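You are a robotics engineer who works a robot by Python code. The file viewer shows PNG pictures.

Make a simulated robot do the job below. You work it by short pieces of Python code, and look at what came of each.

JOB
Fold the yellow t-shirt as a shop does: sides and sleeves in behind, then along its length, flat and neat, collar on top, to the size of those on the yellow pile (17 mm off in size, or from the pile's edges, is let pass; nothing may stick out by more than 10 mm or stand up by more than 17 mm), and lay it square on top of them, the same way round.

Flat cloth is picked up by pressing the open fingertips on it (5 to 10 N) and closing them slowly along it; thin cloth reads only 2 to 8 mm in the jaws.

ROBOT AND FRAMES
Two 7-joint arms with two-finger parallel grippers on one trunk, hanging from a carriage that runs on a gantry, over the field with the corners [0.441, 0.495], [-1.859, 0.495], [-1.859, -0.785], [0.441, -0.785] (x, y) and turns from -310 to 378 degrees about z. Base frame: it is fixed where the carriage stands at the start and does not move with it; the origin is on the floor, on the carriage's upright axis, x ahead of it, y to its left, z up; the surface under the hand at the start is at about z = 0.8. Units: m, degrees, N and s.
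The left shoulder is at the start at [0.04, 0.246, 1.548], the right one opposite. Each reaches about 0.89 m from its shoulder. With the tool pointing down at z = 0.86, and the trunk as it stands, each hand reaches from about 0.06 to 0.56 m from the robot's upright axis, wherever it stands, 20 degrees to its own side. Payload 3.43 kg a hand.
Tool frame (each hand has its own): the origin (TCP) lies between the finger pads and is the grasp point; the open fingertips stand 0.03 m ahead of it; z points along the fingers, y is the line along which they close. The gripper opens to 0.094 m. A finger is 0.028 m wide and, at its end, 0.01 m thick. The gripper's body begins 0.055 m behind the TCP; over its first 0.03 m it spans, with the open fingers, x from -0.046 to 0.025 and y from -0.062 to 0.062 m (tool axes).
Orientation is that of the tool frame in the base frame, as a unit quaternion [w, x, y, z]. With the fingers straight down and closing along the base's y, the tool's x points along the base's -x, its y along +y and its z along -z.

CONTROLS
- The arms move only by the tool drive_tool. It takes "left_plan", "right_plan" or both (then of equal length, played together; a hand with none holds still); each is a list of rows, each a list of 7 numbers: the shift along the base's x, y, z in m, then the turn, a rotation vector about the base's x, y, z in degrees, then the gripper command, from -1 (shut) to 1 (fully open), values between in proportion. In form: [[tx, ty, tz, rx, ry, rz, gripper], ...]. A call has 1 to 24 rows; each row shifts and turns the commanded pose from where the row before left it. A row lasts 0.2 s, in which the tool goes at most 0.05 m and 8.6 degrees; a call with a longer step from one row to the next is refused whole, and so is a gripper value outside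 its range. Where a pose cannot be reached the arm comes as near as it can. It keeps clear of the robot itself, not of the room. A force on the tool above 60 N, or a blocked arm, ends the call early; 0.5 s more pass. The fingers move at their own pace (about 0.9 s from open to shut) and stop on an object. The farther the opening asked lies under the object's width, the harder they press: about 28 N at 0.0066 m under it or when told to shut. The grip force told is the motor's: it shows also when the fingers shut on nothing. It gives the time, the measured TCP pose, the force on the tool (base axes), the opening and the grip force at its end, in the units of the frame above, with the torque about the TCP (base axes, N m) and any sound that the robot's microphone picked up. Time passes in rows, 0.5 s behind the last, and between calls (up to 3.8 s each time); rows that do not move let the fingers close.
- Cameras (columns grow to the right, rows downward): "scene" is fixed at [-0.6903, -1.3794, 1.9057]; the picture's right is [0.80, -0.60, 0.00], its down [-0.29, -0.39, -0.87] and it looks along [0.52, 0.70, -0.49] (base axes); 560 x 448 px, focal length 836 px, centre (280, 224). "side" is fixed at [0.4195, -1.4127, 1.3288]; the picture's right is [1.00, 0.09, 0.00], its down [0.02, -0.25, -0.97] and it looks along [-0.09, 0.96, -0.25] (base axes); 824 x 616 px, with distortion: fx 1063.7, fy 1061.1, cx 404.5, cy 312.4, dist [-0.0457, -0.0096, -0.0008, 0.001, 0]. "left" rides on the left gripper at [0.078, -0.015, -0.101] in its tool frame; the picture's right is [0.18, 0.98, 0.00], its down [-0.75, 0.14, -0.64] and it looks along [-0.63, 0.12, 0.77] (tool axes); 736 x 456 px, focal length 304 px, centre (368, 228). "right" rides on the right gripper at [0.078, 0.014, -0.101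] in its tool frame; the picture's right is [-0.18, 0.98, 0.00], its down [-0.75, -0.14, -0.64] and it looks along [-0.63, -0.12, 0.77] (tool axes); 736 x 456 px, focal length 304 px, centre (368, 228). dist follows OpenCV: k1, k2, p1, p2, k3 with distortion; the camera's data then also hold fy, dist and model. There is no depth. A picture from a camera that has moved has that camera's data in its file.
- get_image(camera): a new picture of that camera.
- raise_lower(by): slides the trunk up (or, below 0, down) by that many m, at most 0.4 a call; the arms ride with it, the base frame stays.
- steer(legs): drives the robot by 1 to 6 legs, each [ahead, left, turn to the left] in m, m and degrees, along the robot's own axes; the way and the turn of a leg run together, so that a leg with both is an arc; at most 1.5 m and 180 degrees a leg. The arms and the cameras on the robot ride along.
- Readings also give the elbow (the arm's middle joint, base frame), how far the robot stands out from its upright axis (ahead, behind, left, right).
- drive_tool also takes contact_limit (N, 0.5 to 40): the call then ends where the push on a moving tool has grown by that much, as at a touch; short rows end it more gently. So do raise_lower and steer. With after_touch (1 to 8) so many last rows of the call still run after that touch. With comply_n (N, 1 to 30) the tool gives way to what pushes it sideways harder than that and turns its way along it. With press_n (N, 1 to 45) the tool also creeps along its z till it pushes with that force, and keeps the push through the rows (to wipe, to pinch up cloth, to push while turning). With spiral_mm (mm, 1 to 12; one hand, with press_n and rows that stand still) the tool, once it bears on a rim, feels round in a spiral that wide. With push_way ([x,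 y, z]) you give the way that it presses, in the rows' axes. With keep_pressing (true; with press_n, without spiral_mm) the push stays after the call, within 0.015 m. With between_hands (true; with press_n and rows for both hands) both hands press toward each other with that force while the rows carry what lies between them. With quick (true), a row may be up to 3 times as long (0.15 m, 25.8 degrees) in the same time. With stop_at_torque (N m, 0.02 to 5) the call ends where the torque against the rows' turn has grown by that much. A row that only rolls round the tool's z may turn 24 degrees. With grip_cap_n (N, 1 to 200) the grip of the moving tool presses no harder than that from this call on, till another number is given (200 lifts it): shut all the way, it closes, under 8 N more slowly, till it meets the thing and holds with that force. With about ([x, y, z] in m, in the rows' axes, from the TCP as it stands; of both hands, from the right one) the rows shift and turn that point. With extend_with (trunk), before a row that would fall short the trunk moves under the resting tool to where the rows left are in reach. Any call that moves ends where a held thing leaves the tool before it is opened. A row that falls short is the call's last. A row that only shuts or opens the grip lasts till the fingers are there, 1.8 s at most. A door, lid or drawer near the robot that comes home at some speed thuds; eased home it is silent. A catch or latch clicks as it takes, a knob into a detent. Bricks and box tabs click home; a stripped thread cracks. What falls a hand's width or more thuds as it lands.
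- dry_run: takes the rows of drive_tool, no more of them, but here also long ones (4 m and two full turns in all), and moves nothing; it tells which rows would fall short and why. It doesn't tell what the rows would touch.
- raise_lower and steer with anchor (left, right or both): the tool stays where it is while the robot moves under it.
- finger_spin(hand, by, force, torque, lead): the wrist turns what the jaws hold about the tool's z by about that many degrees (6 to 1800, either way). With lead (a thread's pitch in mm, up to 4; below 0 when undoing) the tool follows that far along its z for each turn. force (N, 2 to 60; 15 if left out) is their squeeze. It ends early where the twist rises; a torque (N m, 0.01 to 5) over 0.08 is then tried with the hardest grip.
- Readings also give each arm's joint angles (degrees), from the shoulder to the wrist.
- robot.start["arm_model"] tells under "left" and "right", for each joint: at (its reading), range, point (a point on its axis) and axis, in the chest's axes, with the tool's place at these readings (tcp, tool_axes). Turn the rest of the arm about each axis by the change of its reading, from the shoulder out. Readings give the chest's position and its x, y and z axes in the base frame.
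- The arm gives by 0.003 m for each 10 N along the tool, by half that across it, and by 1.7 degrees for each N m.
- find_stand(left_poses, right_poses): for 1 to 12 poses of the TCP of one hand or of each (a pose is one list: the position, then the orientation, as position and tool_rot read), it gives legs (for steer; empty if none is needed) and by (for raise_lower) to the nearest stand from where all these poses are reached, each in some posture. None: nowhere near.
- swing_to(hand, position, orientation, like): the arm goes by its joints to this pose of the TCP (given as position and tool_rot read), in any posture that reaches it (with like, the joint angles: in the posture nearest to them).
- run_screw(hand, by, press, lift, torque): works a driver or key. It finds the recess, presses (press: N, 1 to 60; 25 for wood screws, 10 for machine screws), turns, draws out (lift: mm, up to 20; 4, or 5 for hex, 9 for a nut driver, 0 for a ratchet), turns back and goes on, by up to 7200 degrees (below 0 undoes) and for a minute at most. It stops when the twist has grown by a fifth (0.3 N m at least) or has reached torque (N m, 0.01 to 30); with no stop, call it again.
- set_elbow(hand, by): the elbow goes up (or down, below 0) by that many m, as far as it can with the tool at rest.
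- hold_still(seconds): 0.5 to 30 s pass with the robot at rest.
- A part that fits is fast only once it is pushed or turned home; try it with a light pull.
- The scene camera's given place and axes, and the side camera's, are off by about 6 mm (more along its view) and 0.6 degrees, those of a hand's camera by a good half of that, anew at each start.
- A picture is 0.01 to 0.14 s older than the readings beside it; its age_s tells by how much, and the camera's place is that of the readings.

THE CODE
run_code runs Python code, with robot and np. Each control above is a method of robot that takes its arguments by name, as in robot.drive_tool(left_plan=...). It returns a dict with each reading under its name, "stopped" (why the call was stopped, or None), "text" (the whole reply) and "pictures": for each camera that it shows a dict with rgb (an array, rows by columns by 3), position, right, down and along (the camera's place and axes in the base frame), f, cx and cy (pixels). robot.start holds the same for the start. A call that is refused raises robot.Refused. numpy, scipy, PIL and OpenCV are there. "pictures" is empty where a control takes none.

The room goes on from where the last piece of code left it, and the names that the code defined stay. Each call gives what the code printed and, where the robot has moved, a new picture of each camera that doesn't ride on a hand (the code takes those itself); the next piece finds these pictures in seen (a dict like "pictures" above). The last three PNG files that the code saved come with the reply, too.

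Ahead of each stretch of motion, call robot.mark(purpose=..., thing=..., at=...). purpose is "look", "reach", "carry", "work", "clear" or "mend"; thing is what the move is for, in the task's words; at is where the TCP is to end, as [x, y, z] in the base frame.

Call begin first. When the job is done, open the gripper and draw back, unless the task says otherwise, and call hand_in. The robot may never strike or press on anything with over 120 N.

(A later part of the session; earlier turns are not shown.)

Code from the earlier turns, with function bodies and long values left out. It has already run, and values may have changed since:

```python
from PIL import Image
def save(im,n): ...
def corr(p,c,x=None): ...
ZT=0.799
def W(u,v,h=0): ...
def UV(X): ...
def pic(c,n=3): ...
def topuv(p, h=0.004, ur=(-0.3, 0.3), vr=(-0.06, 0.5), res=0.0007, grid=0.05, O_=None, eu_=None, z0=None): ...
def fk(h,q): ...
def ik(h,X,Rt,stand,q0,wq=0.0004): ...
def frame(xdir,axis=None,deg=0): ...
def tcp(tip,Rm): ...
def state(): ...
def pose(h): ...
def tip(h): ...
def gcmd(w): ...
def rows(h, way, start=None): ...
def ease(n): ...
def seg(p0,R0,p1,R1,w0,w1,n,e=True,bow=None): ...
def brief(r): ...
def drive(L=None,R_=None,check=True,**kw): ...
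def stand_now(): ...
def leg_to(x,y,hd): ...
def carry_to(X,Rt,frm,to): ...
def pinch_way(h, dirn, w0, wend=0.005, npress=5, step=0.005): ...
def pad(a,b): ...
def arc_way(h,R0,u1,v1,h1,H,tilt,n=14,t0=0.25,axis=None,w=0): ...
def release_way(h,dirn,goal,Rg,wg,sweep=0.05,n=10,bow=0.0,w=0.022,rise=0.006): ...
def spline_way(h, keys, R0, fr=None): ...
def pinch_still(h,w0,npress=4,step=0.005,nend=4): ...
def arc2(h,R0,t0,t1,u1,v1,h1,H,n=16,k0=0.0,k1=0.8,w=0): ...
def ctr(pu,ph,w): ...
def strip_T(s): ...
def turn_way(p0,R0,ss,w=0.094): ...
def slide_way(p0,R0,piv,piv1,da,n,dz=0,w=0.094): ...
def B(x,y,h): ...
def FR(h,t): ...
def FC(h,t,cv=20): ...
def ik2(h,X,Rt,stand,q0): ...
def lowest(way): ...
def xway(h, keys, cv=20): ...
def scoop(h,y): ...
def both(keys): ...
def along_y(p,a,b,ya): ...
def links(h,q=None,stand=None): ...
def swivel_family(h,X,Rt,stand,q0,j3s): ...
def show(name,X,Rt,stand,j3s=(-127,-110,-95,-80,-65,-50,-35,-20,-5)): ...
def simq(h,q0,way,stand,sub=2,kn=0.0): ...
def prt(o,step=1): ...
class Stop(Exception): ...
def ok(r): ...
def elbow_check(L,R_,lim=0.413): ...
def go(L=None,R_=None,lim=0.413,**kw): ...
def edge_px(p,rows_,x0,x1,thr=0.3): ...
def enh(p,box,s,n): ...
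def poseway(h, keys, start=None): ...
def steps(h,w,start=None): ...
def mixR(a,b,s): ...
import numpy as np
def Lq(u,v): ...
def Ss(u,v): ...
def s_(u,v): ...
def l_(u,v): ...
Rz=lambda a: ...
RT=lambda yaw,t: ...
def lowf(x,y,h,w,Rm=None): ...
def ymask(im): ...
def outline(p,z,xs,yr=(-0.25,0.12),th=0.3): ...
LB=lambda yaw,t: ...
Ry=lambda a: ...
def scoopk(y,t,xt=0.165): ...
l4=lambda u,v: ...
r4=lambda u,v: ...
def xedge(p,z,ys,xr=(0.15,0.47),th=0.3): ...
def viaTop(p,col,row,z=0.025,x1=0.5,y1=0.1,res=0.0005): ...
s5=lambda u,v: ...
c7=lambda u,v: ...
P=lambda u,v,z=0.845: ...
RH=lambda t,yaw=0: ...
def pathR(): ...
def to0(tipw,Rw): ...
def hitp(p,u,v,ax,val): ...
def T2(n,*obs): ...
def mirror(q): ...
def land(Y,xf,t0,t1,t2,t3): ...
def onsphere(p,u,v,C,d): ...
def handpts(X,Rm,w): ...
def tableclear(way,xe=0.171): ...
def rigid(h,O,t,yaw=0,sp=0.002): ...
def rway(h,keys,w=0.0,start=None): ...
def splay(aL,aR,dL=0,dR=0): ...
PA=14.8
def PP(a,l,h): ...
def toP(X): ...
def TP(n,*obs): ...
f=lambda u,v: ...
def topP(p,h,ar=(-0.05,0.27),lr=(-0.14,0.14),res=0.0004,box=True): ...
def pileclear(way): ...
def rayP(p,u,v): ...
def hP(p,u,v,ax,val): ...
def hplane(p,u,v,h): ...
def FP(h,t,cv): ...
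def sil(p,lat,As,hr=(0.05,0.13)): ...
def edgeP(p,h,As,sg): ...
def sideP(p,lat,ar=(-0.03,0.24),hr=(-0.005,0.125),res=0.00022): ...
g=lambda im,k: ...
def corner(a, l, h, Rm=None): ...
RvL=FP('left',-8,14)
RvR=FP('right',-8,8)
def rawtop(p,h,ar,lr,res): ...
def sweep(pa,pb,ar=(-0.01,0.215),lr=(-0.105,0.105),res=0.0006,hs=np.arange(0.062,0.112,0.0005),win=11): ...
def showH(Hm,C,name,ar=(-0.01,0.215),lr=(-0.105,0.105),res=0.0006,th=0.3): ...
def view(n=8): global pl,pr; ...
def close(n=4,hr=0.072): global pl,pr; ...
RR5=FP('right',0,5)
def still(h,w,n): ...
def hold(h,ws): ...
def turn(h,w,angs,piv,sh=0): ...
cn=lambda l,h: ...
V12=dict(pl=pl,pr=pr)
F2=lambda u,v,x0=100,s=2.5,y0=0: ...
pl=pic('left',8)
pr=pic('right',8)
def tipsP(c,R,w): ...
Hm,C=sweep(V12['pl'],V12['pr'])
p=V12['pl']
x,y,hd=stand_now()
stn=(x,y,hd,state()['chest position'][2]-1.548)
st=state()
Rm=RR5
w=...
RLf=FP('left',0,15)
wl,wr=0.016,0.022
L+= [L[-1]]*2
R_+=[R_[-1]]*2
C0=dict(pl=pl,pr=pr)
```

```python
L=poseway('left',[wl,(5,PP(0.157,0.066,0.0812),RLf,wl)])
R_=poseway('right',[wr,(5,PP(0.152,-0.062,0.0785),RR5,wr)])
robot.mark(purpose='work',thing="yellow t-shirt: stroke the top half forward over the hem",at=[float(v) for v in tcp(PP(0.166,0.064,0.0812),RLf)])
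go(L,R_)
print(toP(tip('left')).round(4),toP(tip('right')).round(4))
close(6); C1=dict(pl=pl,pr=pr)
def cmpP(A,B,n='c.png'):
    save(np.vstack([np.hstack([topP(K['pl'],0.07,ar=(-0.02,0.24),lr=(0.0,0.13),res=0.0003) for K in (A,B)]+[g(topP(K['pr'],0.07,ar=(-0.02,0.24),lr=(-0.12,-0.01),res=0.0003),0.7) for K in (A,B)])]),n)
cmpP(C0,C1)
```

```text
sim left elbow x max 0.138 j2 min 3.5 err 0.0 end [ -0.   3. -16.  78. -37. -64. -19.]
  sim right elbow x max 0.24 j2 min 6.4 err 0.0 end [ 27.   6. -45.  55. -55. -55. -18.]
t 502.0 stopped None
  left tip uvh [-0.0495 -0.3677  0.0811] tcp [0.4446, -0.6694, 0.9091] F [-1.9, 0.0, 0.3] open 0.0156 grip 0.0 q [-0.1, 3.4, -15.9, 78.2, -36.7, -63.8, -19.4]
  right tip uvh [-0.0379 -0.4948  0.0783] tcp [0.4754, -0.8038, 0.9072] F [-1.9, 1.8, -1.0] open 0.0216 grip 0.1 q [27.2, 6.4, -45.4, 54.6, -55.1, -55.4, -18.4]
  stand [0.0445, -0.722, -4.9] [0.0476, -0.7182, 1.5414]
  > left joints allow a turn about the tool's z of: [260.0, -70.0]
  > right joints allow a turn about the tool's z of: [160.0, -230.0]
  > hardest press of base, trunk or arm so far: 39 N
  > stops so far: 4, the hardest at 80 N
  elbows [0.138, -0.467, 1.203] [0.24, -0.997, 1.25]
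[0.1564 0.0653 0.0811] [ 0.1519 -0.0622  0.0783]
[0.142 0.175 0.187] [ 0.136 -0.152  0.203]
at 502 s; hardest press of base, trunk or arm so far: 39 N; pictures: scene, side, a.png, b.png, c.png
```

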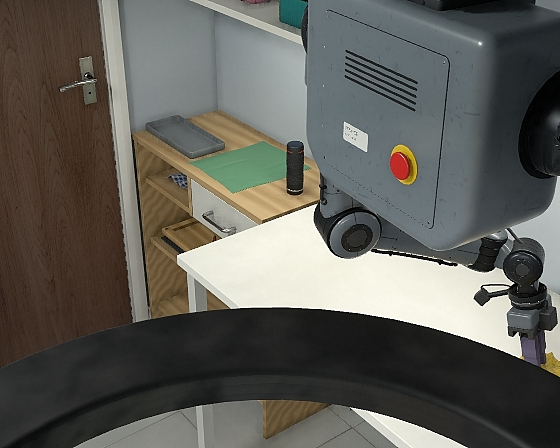

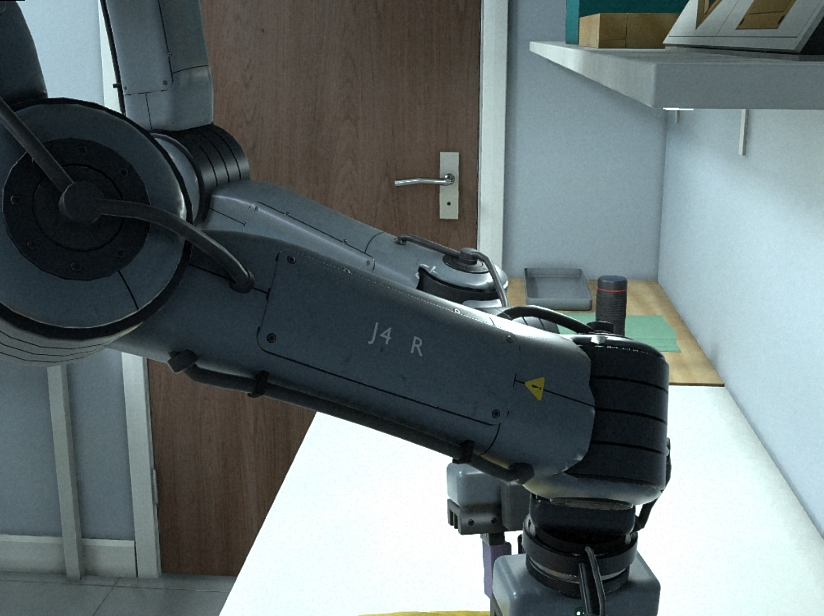

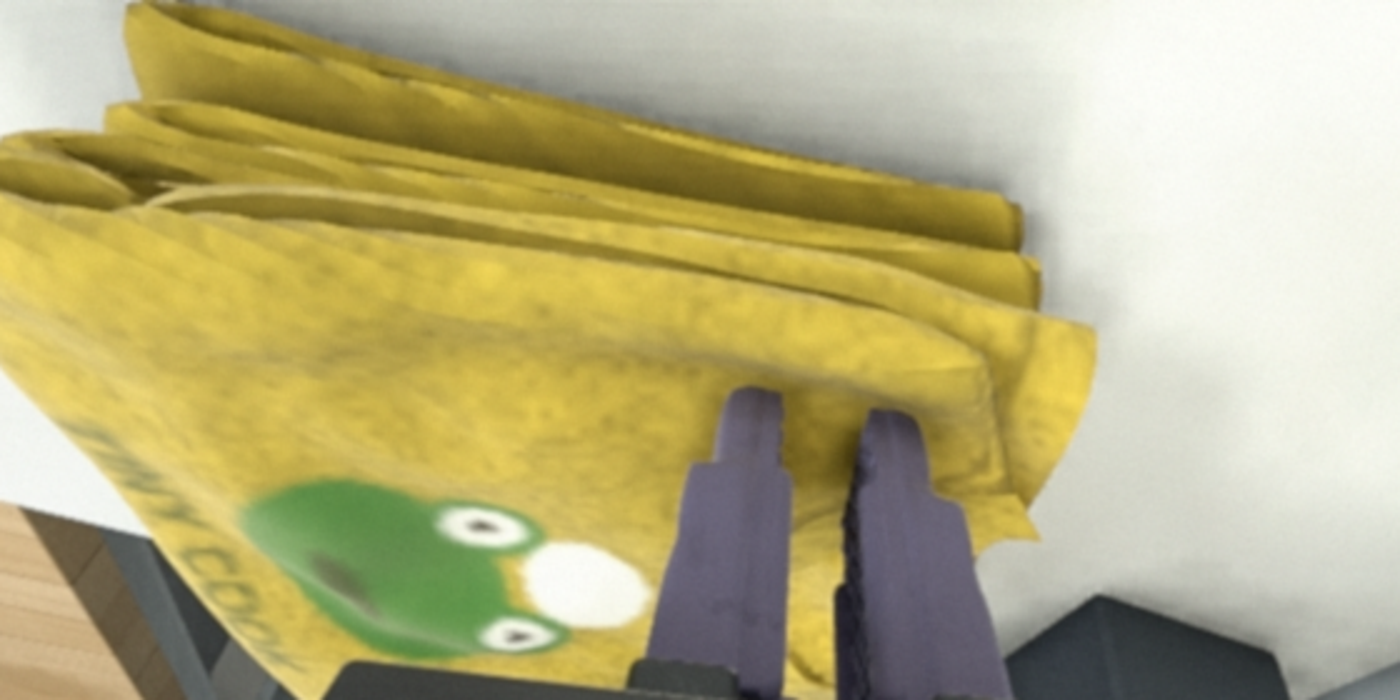

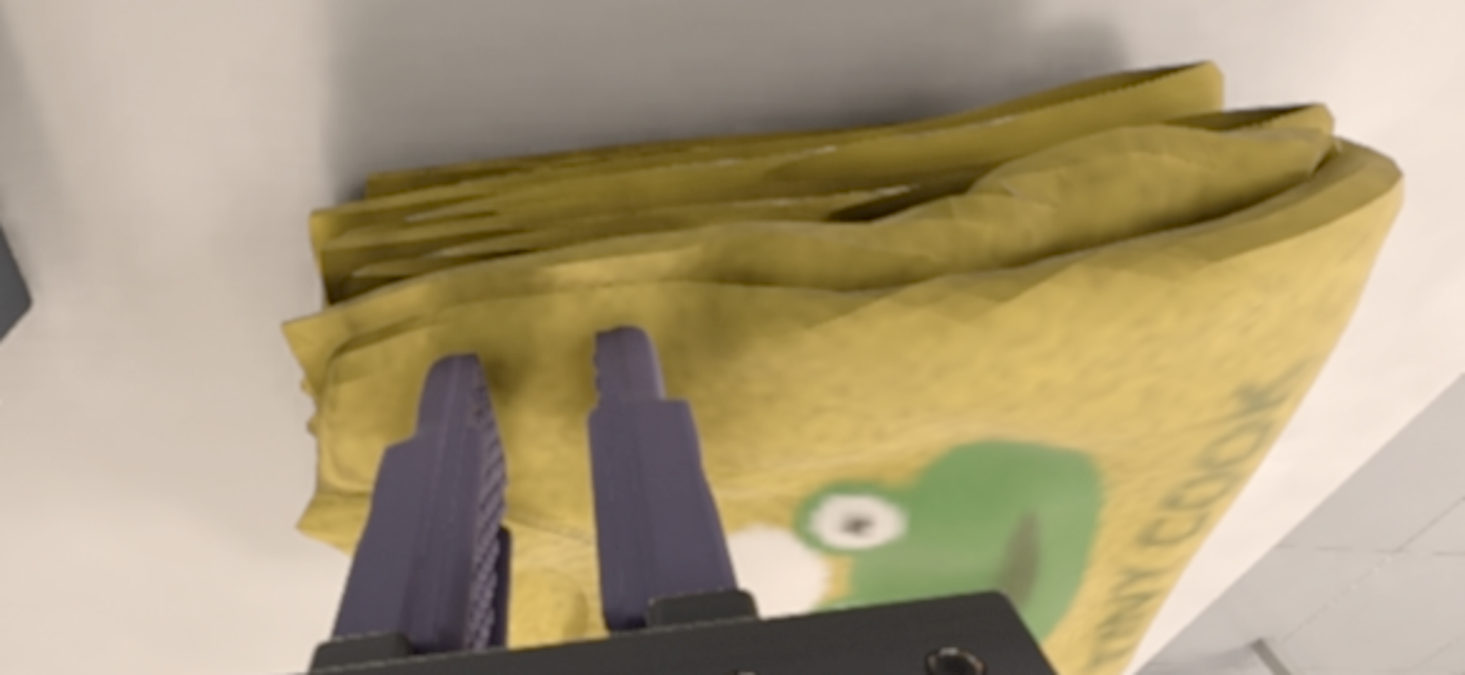

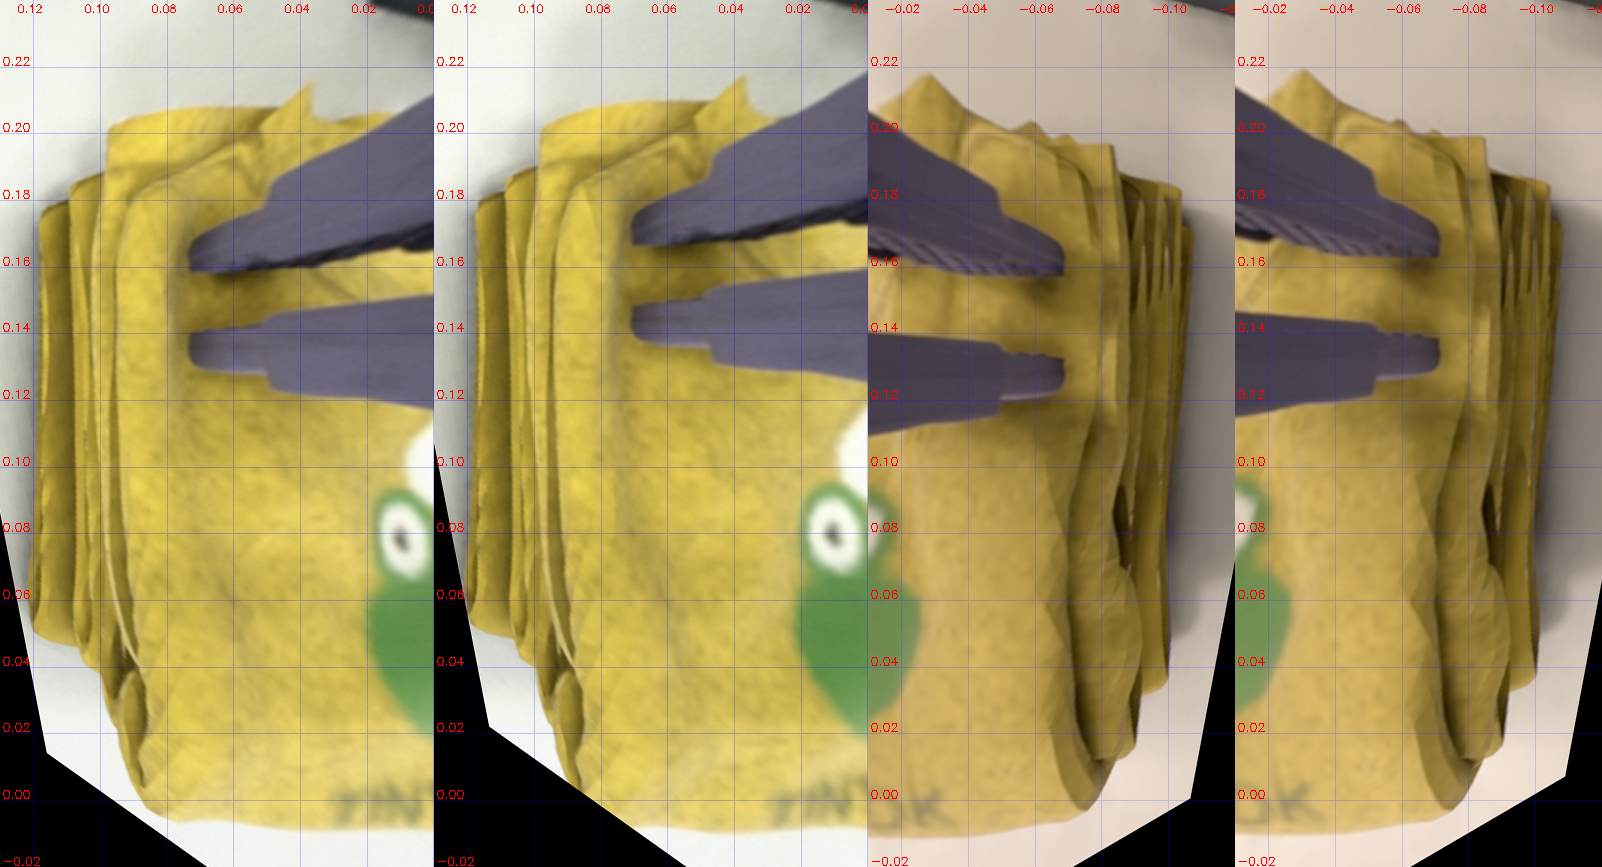

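```python
def La(x,y): return (40+x/2.5,y/2.5)
def Rb(x,y): return (150+x/2.5,20+y/2.5)
def hp_(p,uv,h):
    d=p['along']+np.array(p['right'])*(uv[0]-p['cx'])/p['f']+np.array(p['down'])*(uv[1]-p['cy'])/p['f']; o=np.array(p['position']); 
    return toP(o+d*(ZT+h-o[2])/d[2])[:2]
for n,h,a,b in (('hemL',.067,(1129,351),(1095,328)),('shL',.079,(1010,365),(982,357)),('neckL',.085,(1058,548),(1040,540)),('pile2',.035,(1068,276),(1040,258)),('eye',.083,(513,538),(483,526))):
    A=hp_(C0['pl'],La(*a),h); B=hp_(C1['pl'],La(*b),h); print(n,A.round(4),B.round(4),((B-A)*1000).round(1))
for n,h,a,b in (('hemR',.067,(265,323),(283,325)),('shR',.079,(318,352),(330,354)),('neckR',.085,(281,529),(297,527)),('pile2',.035,(284,208),(310,214)),('eye',.083,(843,525),(857,523))):
    A=hp_(C0['pr'],Rb(*a),h); B=hp_(C1['pr'],Rb(*b),h); print(n,A.round(4),B.round(4),((B-A)*1000).round(1))
```

```text
hemL [0.2039 0.0948] [0.2034 0.0957] [-0.5  1. ]
shL [0.1784 0.096 ] [0.1811 0.0941] [ 2.7 -1.9]
neckL [0.2048 0.0556] [0.208  0.0548] [ 3.2 -0.8]
pile2 [0.1995 0.0884] [0.1999 0.0887] [0.4 0.3]
eye [0.0852 0.0282] [0.087  0.0287] [1.9 0.5]
hemR [ 0.1977 -0.0812] [ 0.1999 -0.0826] [ 2.2 -1.3]
shR [ 0.1846 -0.0796] [ 0.1881 -0.0812] [ 3.6 -1.6]
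neckR [ 0.2076 -0.0416] [ 0.2094 -0.0442] [ 1.7 -2.6]
pile2 [ 0.197  -0.0912] [ 0.1975 -0.0912] [0.5 0. ]
eye [ 0.0835 -0.016 ] [ 0.0866 -0.0189] [ 3.1 -2.9]
at 502 s; hardest press of base, trunk or arm so far: 39 N; pictures: none, as the robot has not moved
```

```python
L=poseway('left',[wl,(2,PP(0.1575,0.0655,0.0788),RLf,wl),(7,PP(0.166,0.064,0.0785),RLf,wl)])
R_=poseway('right',[wr,(2,PP(0.1525,-0.0622,0.079),RR5,wr),(7,PP(0.157,-0.063,0.0792),RR5,wr)])
go(L,R_)
print(toP(tip('left')).round(4),toP(tip('right')).round(4))
close(6); C2=dict(pl=pl,pr=pr); cmpP(C1,C2)
```

```text
sim left elbow x max 0.147 j2 min 3.3 err 0.0 end [  1.   3. -16.  76. -36. -63. -20.]
  sim right elbow x max 0.244 j2 min 5.9 err 0.0 end [ 28.   6. -45.  53. -55. -55. -19.]
t 503.9 stopped None
  left tip uvh [-0.0402 -0.3672  0.0787] tcp [0.4537, -0.6676, 0.9067] F [-3.5, -0.2, 0.0] open 0.0156 grip 0.1 q [1.2, 3.3, -15.6, 76.3, -36.5, -62.9, -19.7]
  right tip uvh [-0.0331 -0.4944  0.079 ] tcp [0.4803, -0.803, 0.9079] F [-0.7, 1.3, 0.4] open 0.0216 grip 0.1 q [28.2, 5.6, -45.0, 52.7, -55.4, -54.9, -19.0]
  stand [0.0445, -0.722, -4.9] [0.0477, -0.7182, 1.5414]
  > left joints allow a turn about the tool's z of: [260.0, -70.0]
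  > right joints allow a turn about the tool's z of: [160.0, -230.0]
  > hardest press of base, trunk or arm so far: 39 N
  > stops so far: 4, the hardest at 80 N
  elbows [0.146, -0.468, 1.203] [0.245, -0.993, 1.253]
[0.1657 0.0646 0.0787] [ 0.1567 -0.0625  0.079 ]
[0.151 0.175 0.184] [ 0.141 -0.153  0.204]
at 504 s; hardest press of base, trunk or arm so far: 39 N; pictures: scene, side, a.png, b.png, c.png
```

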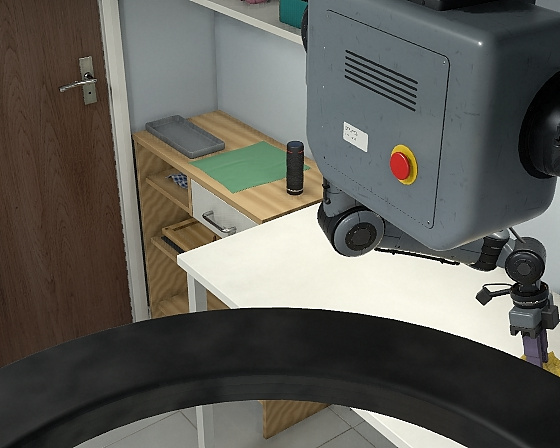

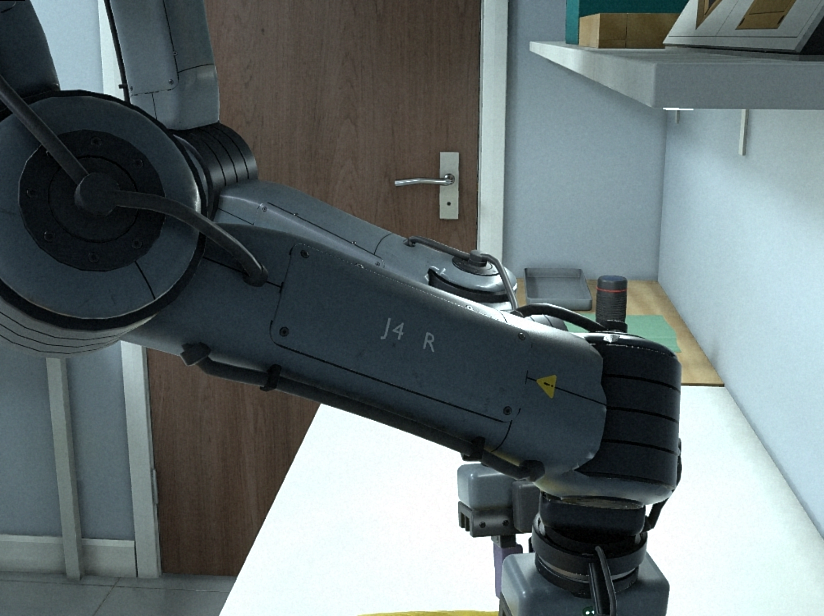

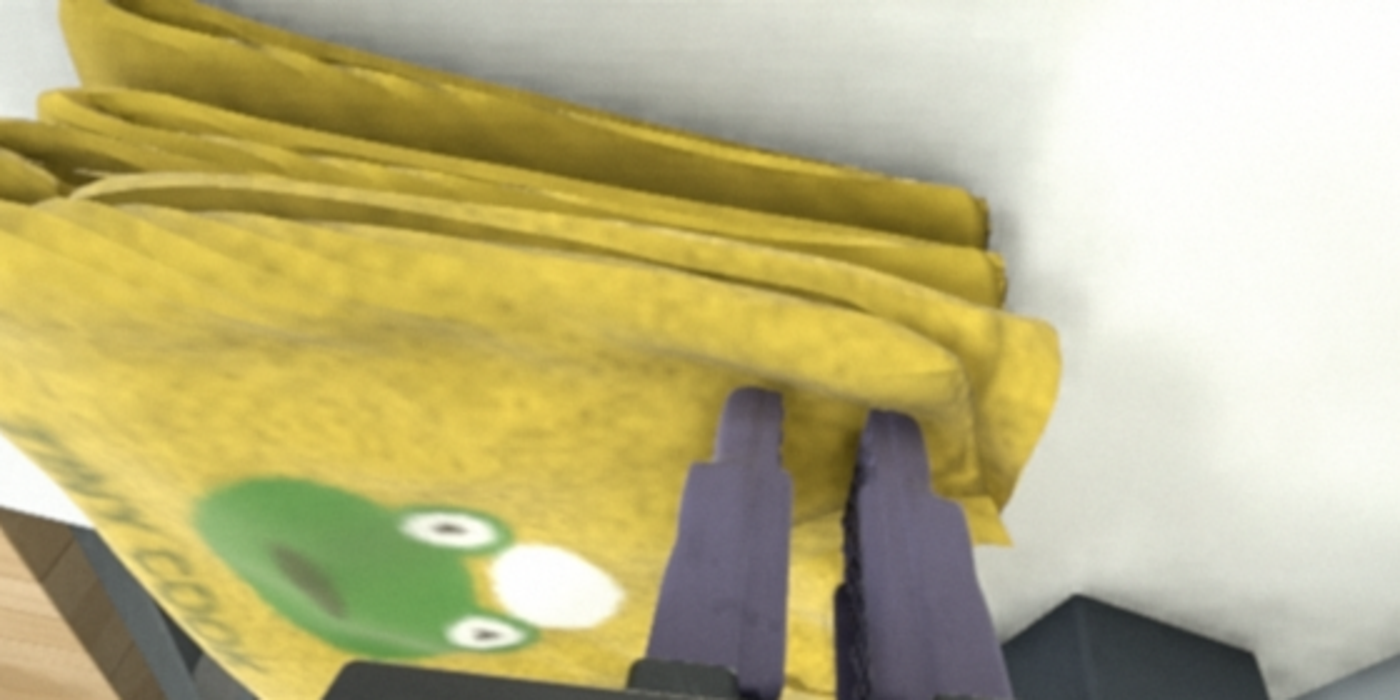

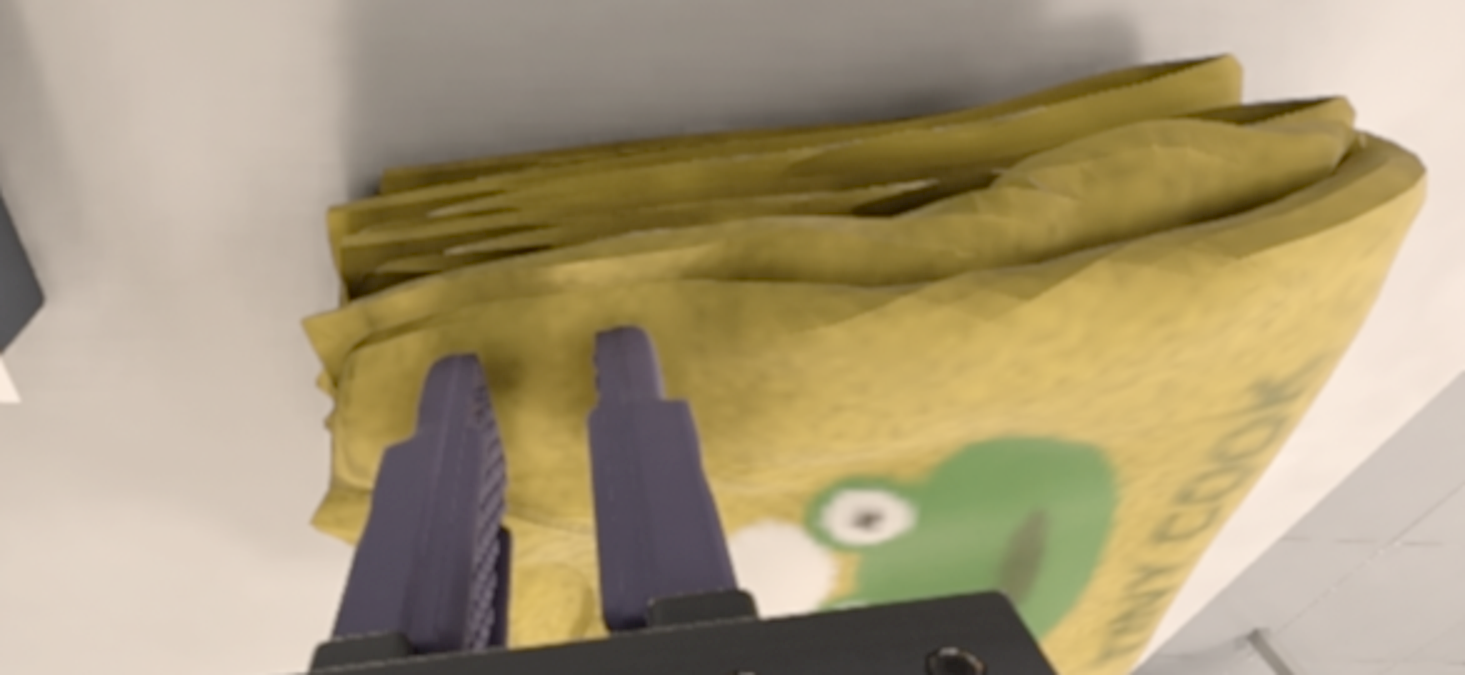

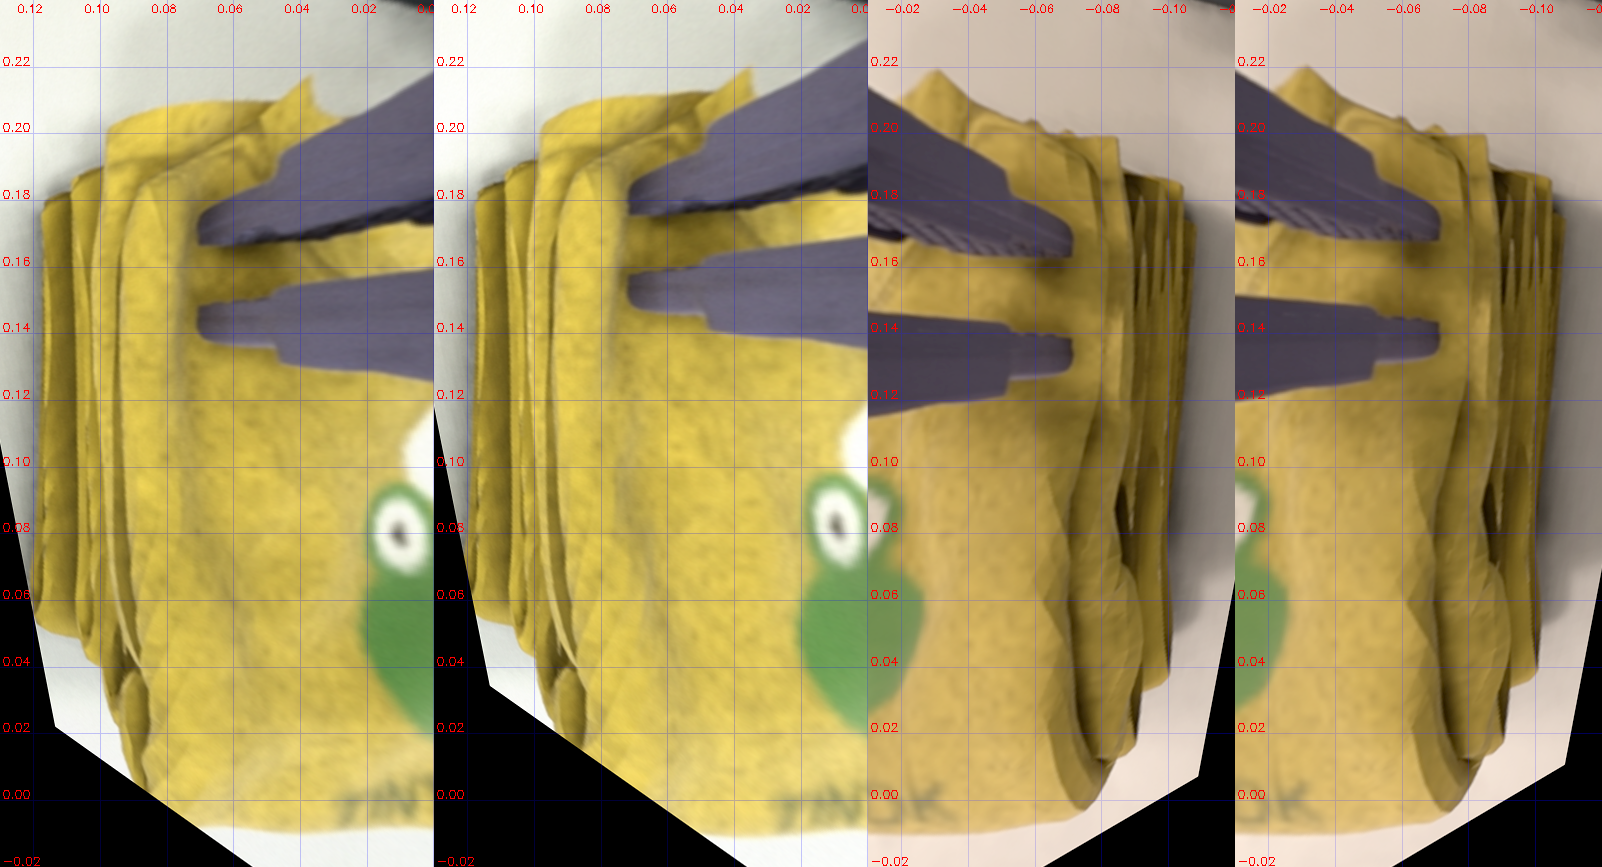

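```python
RLg=FP('left',9,20); wg=0.062
L=poseway('left',[wl,(3,PP(0.167,0.065,0.098),RLf,wl),(8,PP(0.183,0.074,0.108),RLg,wg)]); L+=[L[-1]]
R_=poseway('right',[wr,(3,PP(0.157,-0.063,0.099),RR5,wr),(9,PP(0.125,-0.070,0.150),RvR,0.094)])
L=[(X,Rm,wl if i<3 else w) for i,(X,Rm,w) in enumerate(L)]; R_=[(X,Rm,wr if i<3 else w) for i,(X,Rm,w) in enumerate(R_)]
robot.mark(purpose='reach',thing="yellow t-shirt's left shoulder and hem",at=[float(v) for v in tcp(PP(0.183,0.074,0.072),RLg)])
go(L,R_)
print(toP(tip('left')).round(4),toP(tip('right')).round(4))
close(8); C3=dict(pl=pl,pr=pr); cmpP(C0,C3)
```

```text
sim left elbow x max 0.173 j2 min -5.5 err 0.0 end [  6.  -5.   7.  71. -59. -72. -18.]
  sim right elbow x max 0.244 j2 min 6.0 err 0.0 end [ 17.  16. -38.  83. -67. -59.  -7.]
t 506.2 stopped None
  left tip uvh [-0.0235 -0.3557  0.1084] tcp [0.4723, -0.6506, 0.9353] F [-0.3, -0.9, -1.4] open 0.0624 grip 0.0 q [6.1, -5.4, 6.4, 71.2, -58.4, -71.8, -17.8]
  right tip uvh [-0.0632 -0.5061  0.1504] tcp [0.448, -0.821, 0.9788] F [2.0, 0.3, 0.3] open 0.0936 grip 0.1 q [16.9, 15.9, -37.6, 83.5, -66.2, -59.4, -7.9]
  stand [0.0445, -0.722, -4.9] [0.0477, -0.7182, 1.5415]
  > left joints allow a turn about the tool's z of: [260.0, -30.0]
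  > right joints allow a turn about the tool's z of: [220.0, -230.0]
  > hardest press of base, trunk or arm so far: 39 N
  > stops so far: 4, the hardest at 80 N
  elbows [0.172, -0.51, 1.209] [0.18, -1.051, 1.232]
[0.1837 0.074  0.1084] [ 0.1253 -0.0703  0.1504]
[0.184 0.192 0.205] [ 0.092 -0.166  0.267]
at 506 s; hardest press of base, trunk or arm so far: 39 N; pictures: scene, side, a.png, b.png, c.png
```

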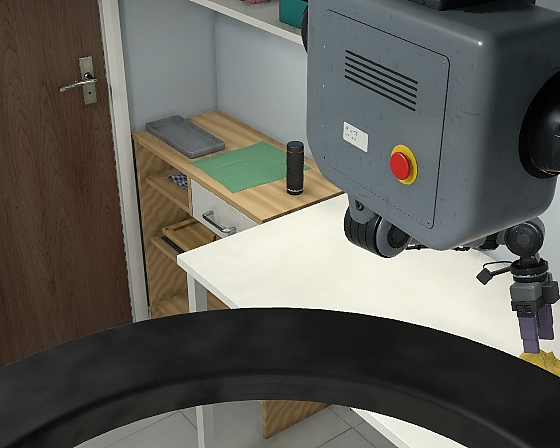

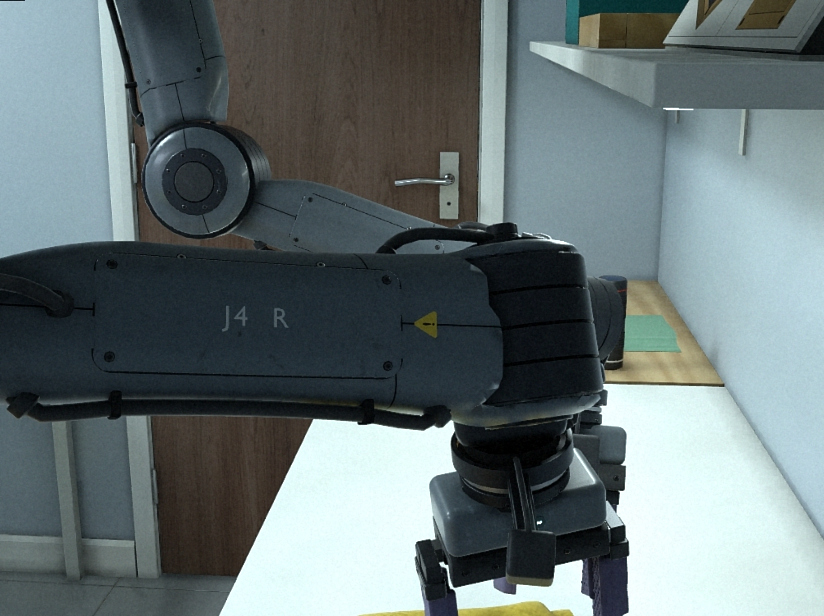

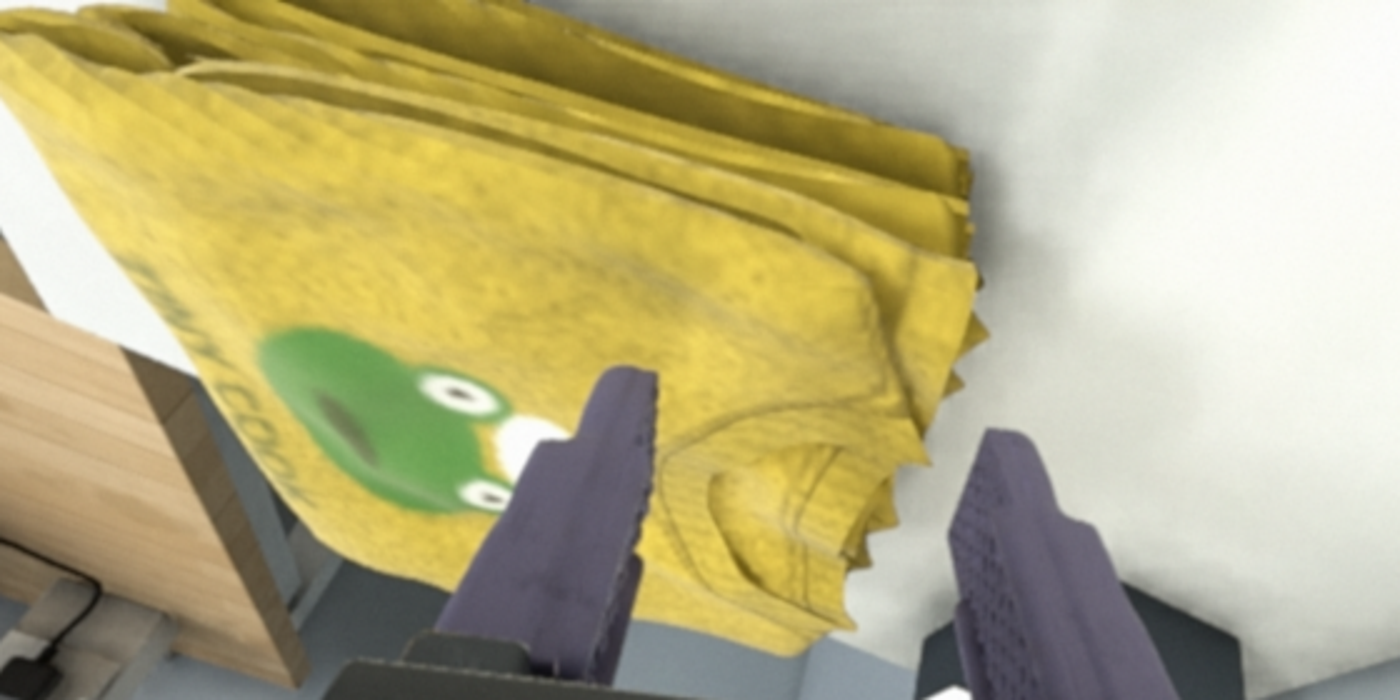

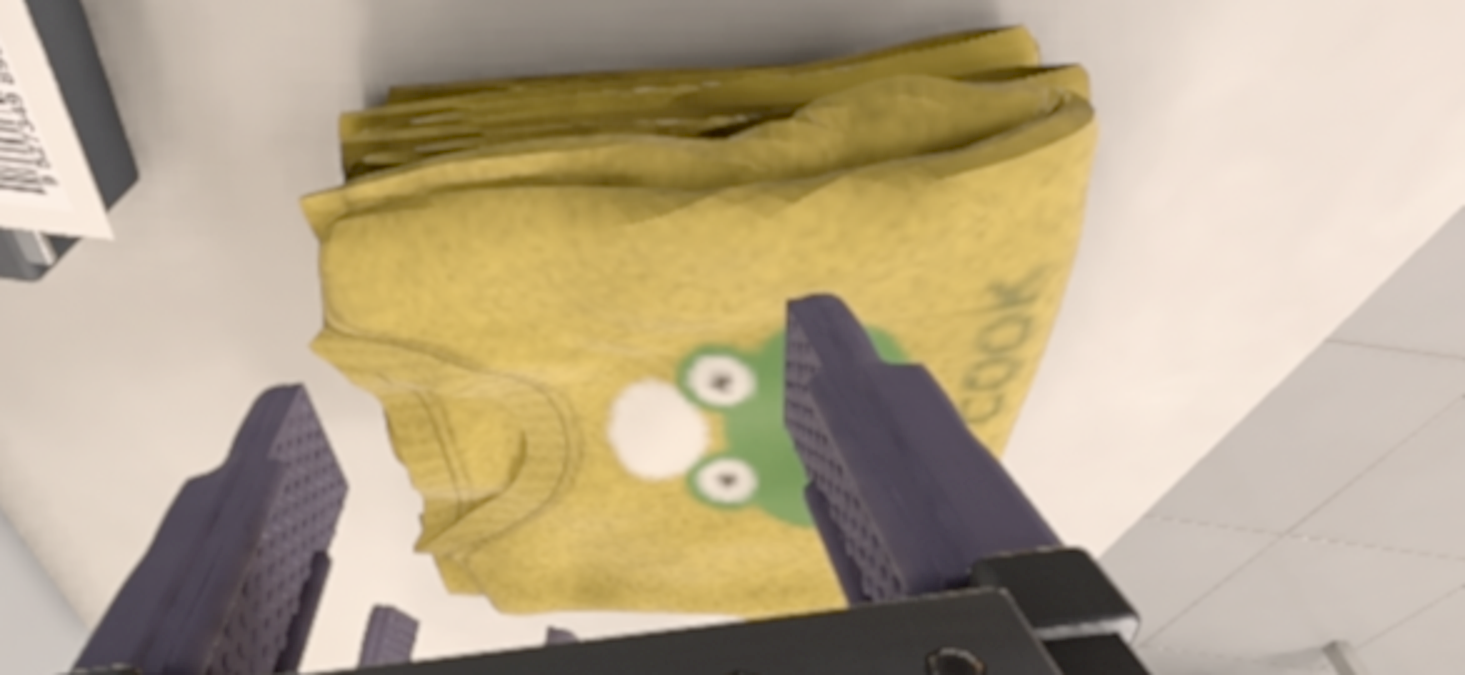

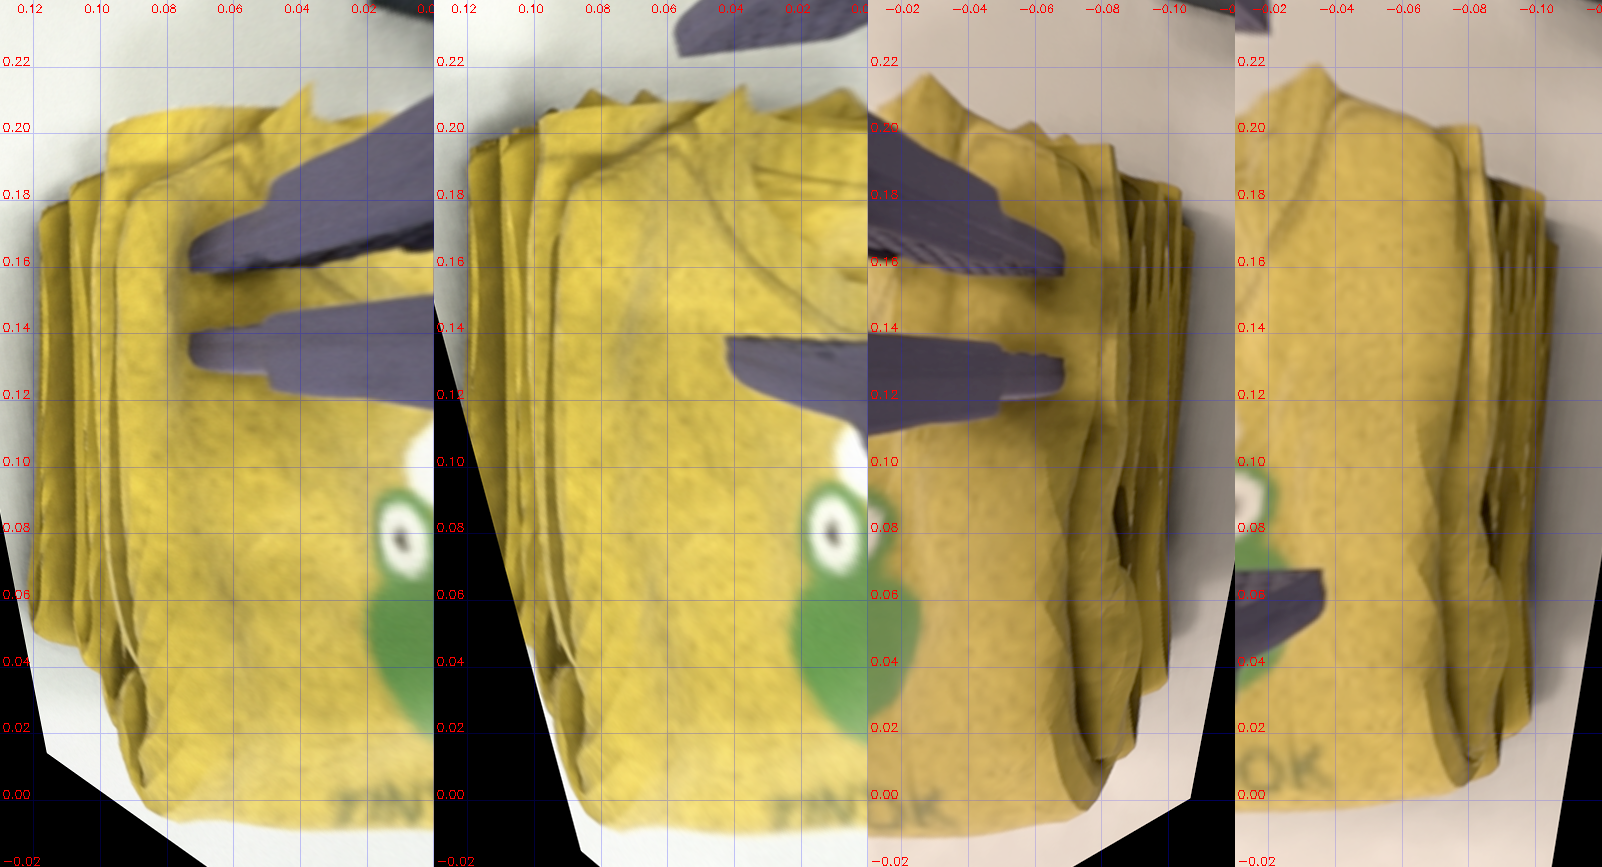

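```python
RLg=FP('left',12,22); wg=0.0624
def cen(an,l,hn,w,Rm):
    # fingertip centre from the near finger's inner, outer-side corner (a, lat, h)
    return PP(an,l,hn)+Rm[:,1]*w/2-Rm[:,0]*0.009
c0=cen(0.149,0.083,0.0715,wg,RLg); print(toP(c0).round(4))
for k in tipsP(c0,RLg,wg): print(k)
L=poseway('left',[wg,(3,c0+[0,0,0.016],RLg,wg),(8,c0,RLg,wg)]); L+=[L[-1]]*2
go(L,None,contact_limit=7)
print(toP(tip('left')).round(4))
close(8); C4=dict(pl=pl,pr=pr); cmpP(C3,C4)
```

```text
[0.1802 0.0747 0.0683]
[[0.2114 0.0663 0.0651]
 [0.21   0.083  0.0585]
 [0.2212 0.0663 0.063 ]
 [0.2198 0.083  0.0564]]
[[0.1504 0.0663 0.0781]
 [0.149  0.083  0.0715]
 [0.1406 0.0663 0.0802]
 [0.1392 0.083  0.0736]]
  sim left elbow x max 0.192 j2 min -4.9 err 0.0 end [  9.  -3.   5.  59. -53. -64. -23.]
t 508.7 stopped None
  left tip uvh [-0.0265 -0.3552  0.0693] tcp [0.4704, -0.6491, 0.8955] F [-0.9, 0.4, 4.1] open 0.0627 grip 1.0 q [9.5, -3.0, 5.4, 59.2, -54.0, -64.2, -23.0]
  right tip uvh [-0.0631 -0.5057  0.1501] tcp [0.4481, -0.8206, 0.9785] F [1.4, -0.2, -0.4] open 0.0936 grip 0.1 q [16.9, 15.8, -37.6, 83.4, -66.2, -59.4, -7.9]
  stand [0.0445, -0.722, -4.9] [0.0477, -0.7182, 1.5415]
  > left joints allow a turn about the tool's z of: [260.0, -40.0]
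  > hardest press of base, trunk or arm so far: 39 N
  > stops so far: 4, the hardest at 80 N
  elbows [0.193, -0.498, 1.213] [0.181, -1.051, 1.232]
[0.1808 0.0748 0.0693]
[0.186 0.197 0.161] [ 0.092 -0.166  0.267]
at 509 s; hardest press of base, trunk or arm so far: 39 N; pictures: scene, side, a.png, b.png, c.png
```

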